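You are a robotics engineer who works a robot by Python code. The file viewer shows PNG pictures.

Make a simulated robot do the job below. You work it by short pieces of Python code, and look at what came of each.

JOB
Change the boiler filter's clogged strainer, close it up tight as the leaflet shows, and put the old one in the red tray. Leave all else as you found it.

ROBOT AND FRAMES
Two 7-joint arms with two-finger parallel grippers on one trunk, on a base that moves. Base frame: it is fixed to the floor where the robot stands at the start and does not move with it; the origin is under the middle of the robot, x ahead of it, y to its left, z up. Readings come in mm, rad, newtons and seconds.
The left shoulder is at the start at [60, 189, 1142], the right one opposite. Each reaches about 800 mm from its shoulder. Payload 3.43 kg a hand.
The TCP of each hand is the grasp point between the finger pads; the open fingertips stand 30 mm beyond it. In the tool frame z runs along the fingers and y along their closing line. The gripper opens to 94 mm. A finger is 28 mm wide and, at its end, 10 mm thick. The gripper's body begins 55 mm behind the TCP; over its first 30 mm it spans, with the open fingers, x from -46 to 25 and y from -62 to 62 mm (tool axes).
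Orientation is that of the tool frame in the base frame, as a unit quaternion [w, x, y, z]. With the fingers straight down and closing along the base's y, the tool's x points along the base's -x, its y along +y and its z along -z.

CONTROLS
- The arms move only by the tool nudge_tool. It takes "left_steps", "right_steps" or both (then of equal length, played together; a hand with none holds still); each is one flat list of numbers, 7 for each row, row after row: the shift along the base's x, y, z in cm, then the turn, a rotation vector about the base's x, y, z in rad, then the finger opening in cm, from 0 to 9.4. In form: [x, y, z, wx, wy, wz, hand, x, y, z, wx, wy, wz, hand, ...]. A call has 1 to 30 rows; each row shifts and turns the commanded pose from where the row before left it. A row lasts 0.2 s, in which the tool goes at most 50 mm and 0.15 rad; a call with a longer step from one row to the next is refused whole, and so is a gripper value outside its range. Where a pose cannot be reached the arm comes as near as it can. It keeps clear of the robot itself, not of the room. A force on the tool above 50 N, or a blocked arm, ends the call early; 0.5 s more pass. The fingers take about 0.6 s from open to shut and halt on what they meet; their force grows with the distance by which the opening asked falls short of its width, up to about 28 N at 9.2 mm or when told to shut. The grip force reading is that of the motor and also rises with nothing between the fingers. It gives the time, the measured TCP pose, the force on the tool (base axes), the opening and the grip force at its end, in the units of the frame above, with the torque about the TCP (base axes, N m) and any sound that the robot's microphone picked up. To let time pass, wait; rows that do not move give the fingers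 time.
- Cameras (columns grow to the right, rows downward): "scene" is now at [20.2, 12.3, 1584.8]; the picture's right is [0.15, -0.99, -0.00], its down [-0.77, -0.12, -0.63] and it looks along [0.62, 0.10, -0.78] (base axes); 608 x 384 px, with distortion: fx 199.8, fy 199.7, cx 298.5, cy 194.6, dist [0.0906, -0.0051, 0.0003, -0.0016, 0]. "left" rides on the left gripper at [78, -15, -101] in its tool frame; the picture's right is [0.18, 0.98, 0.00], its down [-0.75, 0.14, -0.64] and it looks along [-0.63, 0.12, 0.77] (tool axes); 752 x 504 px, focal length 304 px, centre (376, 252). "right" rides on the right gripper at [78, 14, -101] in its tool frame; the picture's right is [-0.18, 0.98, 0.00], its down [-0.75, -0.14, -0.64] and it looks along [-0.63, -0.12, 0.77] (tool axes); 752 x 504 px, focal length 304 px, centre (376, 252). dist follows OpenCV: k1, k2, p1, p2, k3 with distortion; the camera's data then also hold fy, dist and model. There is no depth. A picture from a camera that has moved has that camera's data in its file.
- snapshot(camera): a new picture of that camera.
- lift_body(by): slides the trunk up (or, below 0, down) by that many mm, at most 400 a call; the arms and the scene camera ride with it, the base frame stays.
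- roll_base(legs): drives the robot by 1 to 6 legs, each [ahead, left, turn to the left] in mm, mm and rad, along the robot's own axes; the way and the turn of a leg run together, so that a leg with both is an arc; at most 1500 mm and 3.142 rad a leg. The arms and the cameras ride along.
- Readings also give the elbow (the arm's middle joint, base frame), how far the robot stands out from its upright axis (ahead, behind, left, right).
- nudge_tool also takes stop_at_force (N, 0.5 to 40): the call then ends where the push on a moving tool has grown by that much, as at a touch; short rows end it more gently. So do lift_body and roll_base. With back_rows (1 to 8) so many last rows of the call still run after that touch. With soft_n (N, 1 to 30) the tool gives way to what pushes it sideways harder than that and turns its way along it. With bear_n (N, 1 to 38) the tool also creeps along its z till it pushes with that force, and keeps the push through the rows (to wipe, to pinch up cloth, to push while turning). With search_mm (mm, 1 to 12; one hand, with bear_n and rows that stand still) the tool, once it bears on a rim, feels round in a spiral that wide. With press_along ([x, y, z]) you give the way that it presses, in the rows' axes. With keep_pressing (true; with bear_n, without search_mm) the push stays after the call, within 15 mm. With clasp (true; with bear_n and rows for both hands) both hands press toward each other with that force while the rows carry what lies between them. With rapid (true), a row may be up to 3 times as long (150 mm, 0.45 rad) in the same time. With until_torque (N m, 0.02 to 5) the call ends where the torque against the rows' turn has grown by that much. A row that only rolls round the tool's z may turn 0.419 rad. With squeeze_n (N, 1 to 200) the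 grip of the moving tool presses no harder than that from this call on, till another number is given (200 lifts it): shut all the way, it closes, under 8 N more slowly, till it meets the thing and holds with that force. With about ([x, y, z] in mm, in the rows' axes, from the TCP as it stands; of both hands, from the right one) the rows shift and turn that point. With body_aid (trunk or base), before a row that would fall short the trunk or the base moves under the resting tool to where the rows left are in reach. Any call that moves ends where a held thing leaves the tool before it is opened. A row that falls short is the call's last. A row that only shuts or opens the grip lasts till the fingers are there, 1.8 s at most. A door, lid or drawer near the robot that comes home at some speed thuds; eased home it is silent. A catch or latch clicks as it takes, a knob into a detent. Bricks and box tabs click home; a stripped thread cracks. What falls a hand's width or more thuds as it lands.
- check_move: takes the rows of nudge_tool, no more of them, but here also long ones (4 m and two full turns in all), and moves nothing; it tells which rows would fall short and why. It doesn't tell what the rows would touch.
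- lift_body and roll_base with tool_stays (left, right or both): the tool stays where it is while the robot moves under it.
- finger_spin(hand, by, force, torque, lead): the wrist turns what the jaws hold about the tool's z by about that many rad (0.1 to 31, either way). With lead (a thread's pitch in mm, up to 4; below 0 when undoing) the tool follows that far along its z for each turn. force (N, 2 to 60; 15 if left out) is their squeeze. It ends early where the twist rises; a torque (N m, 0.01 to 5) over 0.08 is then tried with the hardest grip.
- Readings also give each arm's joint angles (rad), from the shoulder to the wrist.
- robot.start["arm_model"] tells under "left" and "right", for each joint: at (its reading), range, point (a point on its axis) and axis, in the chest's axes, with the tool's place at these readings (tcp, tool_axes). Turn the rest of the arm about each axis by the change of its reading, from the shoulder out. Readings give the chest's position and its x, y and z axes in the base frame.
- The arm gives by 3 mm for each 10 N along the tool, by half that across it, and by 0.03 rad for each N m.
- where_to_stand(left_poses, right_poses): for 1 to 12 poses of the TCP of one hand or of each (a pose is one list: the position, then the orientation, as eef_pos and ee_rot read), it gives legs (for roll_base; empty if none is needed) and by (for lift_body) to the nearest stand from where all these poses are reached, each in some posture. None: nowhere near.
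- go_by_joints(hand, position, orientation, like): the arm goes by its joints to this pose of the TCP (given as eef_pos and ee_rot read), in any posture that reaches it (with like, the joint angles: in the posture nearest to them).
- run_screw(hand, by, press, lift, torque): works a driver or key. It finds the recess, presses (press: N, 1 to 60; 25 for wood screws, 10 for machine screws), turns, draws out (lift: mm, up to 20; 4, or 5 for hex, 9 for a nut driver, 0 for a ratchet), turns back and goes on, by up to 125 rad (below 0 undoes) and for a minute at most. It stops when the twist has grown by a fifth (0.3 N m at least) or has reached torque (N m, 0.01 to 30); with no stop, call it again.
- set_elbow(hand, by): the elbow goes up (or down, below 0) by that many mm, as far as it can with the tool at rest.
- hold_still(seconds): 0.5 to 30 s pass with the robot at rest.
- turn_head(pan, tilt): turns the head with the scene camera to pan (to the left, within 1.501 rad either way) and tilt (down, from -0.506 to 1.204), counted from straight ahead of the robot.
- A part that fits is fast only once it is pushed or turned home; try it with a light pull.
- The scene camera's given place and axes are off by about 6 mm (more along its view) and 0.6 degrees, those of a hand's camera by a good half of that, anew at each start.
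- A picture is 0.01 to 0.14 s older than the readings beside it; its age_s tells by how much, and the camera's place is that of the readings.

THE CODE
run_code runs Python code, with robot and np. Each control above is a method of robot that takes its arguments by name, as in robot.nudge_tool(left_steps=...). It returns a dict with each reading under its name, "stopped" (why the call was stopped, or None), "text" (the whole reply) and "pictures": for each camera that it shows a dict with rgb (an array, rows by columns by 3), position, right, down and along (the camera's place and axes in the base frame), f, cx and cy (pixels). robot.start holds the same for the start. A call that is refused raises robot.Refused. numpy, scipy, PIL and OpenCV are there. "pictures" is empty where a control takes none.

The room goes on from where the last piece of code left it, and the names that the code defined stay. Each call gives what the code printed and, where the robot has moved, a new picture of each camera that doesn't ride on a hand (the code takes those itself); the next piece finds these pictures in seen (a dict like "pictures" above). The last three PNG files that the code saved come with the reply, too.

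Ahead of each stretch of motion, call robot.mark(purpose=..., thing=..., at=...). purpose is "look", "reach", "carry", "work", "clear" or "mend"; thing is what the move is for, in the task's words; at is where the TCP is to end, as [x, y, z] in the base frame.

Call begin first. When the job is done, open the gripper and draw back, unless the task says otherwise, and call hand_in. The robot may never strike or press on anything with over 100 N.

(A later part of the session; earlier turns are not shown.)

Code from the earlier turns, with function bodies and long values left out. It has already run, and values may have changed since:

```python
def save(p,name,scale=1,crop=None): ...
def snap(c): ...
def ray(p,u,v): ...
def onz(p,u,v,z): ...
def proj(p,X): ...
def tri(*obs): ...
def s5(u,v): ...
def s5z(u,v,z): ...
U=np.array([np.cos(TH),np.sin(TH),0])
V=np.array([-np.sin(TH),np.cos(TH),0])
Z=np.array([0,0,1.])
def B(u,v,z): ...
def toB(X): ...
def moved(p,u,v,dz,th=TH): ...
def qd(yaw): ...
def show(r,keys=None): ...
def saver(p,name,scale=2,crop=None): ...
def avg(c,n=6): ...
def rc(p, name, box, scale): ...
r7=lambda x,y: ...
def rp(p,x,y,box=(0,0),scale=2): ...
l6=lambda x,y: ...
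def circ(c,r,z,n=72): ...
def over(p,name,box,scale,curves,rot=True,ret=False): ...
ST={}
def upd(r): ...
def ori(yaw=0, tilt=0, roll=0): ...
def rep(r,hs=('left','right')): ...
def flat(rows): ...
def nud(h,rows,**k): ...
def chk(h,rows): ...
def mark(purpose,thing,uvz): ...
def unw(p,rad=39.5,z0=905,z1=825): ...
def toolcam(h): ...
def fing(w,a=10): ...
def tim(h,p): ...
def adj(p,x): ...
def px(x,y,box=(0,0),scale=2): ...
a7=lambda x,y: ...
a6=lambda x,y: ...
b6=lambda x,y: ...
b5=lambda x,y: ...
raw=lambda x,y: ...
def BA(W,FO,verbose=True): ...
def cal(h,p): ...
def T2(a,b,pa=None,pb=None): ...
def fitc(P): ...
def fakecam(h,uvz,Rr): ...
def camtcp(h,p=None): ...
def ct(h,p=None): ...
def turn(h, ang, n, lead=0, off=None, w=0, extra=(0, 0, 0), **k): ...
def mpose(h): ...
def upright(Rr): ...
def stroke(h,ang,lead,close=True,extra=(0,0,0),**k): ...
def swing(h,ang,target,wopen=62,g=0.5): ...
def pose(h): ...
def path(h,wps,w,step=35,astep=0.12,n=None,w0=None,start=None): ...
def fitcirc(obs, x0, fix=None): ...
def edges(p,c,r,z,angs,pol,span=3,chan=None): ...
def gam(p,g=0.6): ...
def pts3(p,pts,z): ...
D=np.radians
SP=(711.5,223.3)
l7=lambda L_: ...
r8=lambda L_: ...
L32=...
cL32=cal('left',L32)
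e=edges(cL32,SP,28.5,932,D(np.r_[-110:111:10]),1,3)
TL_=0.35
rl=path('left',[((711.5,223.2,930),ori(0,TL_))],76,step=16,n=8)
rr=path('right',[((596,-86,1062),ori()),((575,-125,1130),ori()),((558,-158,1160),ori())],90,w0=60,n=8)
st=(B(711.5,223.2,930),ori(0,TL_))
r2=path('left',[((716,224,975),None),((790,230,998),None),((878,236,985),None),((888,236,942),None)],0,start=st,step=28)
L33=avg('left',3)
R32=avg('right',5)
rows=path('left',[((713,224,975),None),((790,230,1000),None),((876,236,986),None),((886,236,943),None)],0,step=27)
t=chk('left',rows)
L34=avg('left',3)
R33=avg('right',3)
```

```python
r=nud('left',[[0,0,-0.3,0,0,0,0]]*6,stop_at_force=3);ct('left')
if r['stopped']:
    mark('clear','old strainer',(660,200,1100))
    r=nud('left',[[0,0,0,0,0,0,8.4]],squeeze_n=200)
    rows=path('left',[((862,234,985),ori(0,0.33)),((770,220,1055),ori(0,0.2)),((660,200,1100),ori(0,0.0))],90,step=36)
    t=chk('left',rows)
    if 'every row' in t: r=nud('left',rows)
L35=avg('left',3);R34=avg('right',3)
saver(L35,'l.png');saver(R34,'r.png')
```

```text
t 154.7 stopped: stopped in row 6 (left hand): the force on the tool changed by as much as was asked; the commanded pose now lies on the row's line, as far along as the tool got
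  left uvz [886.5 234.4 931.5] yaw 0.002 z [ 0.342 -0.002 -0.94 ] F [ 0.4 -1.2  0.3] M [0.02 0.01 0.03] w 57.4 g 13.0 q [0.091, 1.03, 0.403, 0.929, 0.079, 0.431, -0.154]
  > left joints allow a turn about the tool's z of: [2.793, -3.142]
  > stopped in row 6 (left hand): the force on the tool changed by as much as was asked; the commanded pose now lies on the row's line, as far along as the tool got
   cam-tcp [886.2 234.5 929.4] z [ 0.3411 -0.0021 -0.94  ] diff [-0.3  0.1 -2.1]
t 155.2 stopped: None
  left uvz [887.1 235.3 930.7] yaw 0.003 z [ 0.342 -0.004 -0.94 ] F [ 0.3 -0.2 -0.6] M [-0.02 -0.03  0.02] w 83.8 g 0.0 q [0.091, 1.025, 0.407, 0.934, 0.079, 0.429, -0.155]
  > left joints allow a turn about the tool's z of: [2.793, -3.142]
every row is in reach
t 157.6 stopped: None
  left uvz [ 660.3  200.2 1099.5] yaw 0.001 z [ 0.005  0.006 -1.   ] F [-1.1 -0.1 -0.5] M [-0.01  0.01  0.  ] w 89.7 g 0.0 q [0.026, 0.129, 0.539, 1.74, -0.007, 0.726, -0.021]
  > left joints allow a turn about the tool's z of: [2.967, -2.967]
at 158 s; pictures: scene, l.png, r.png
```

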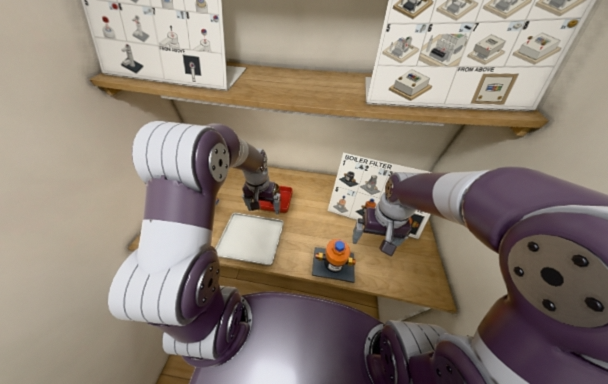

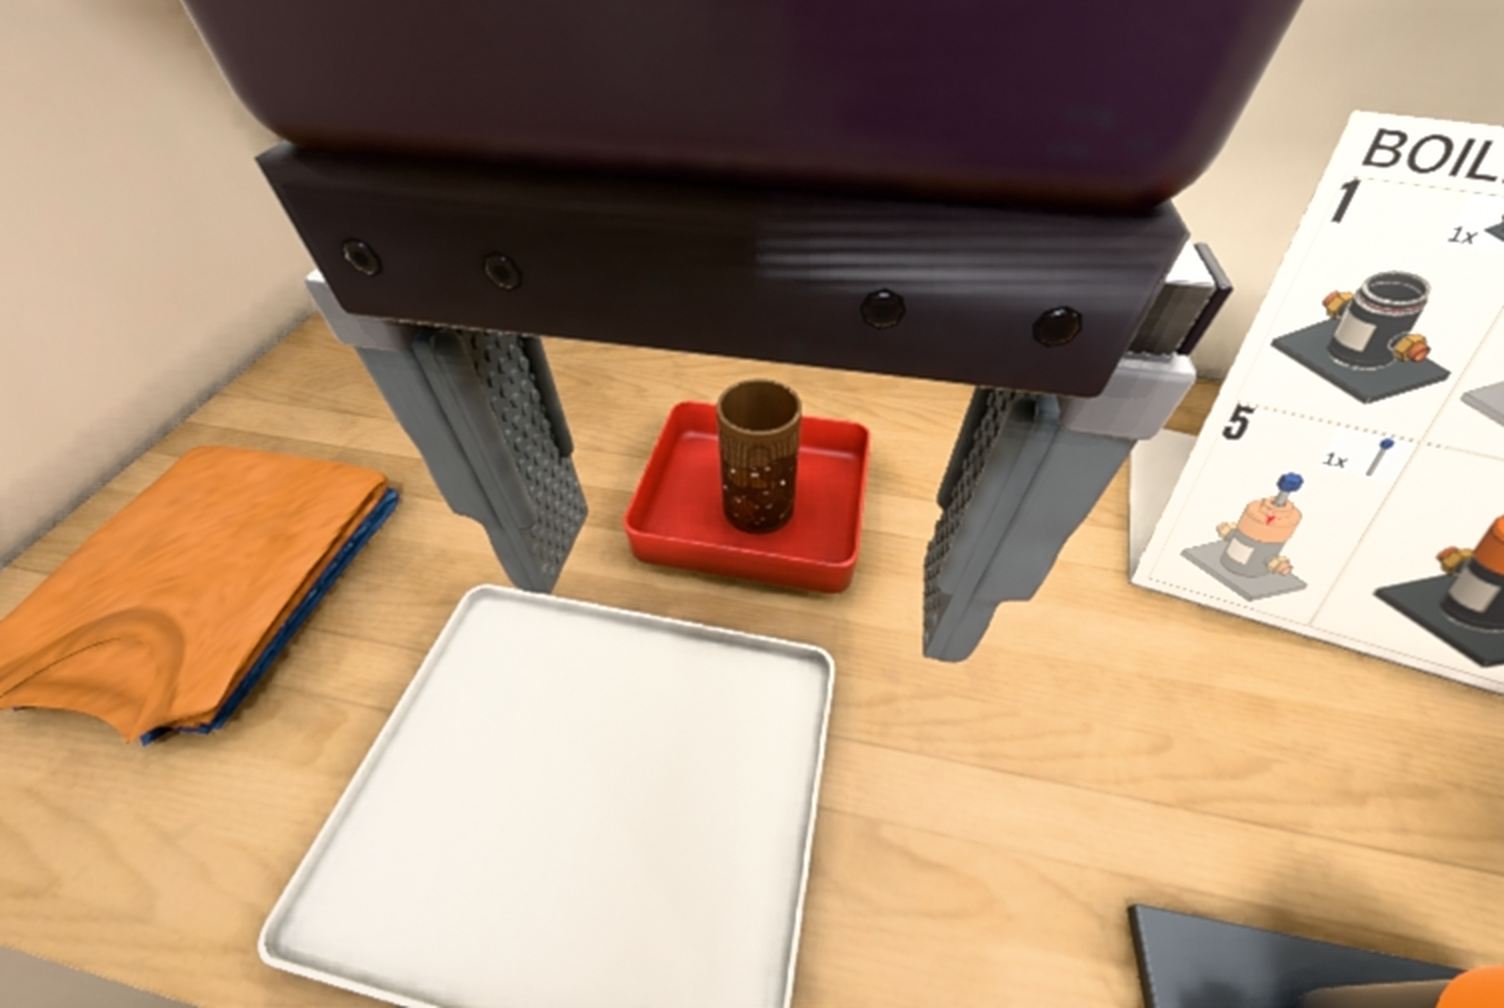

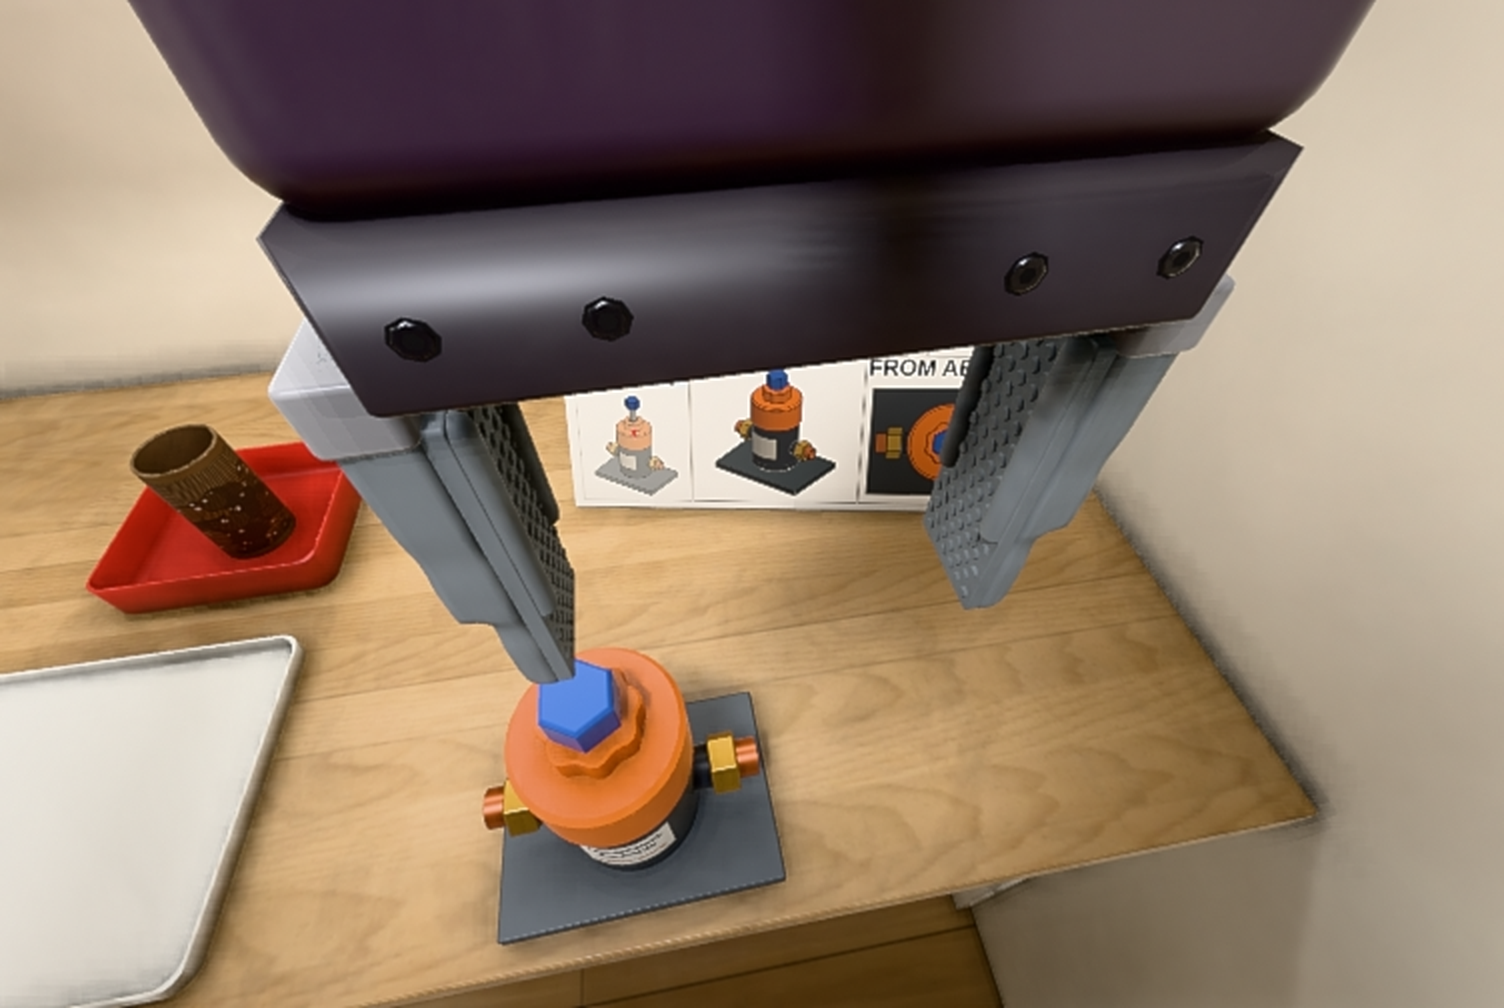

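Request:
hand_in()

```text
Handed in.
```

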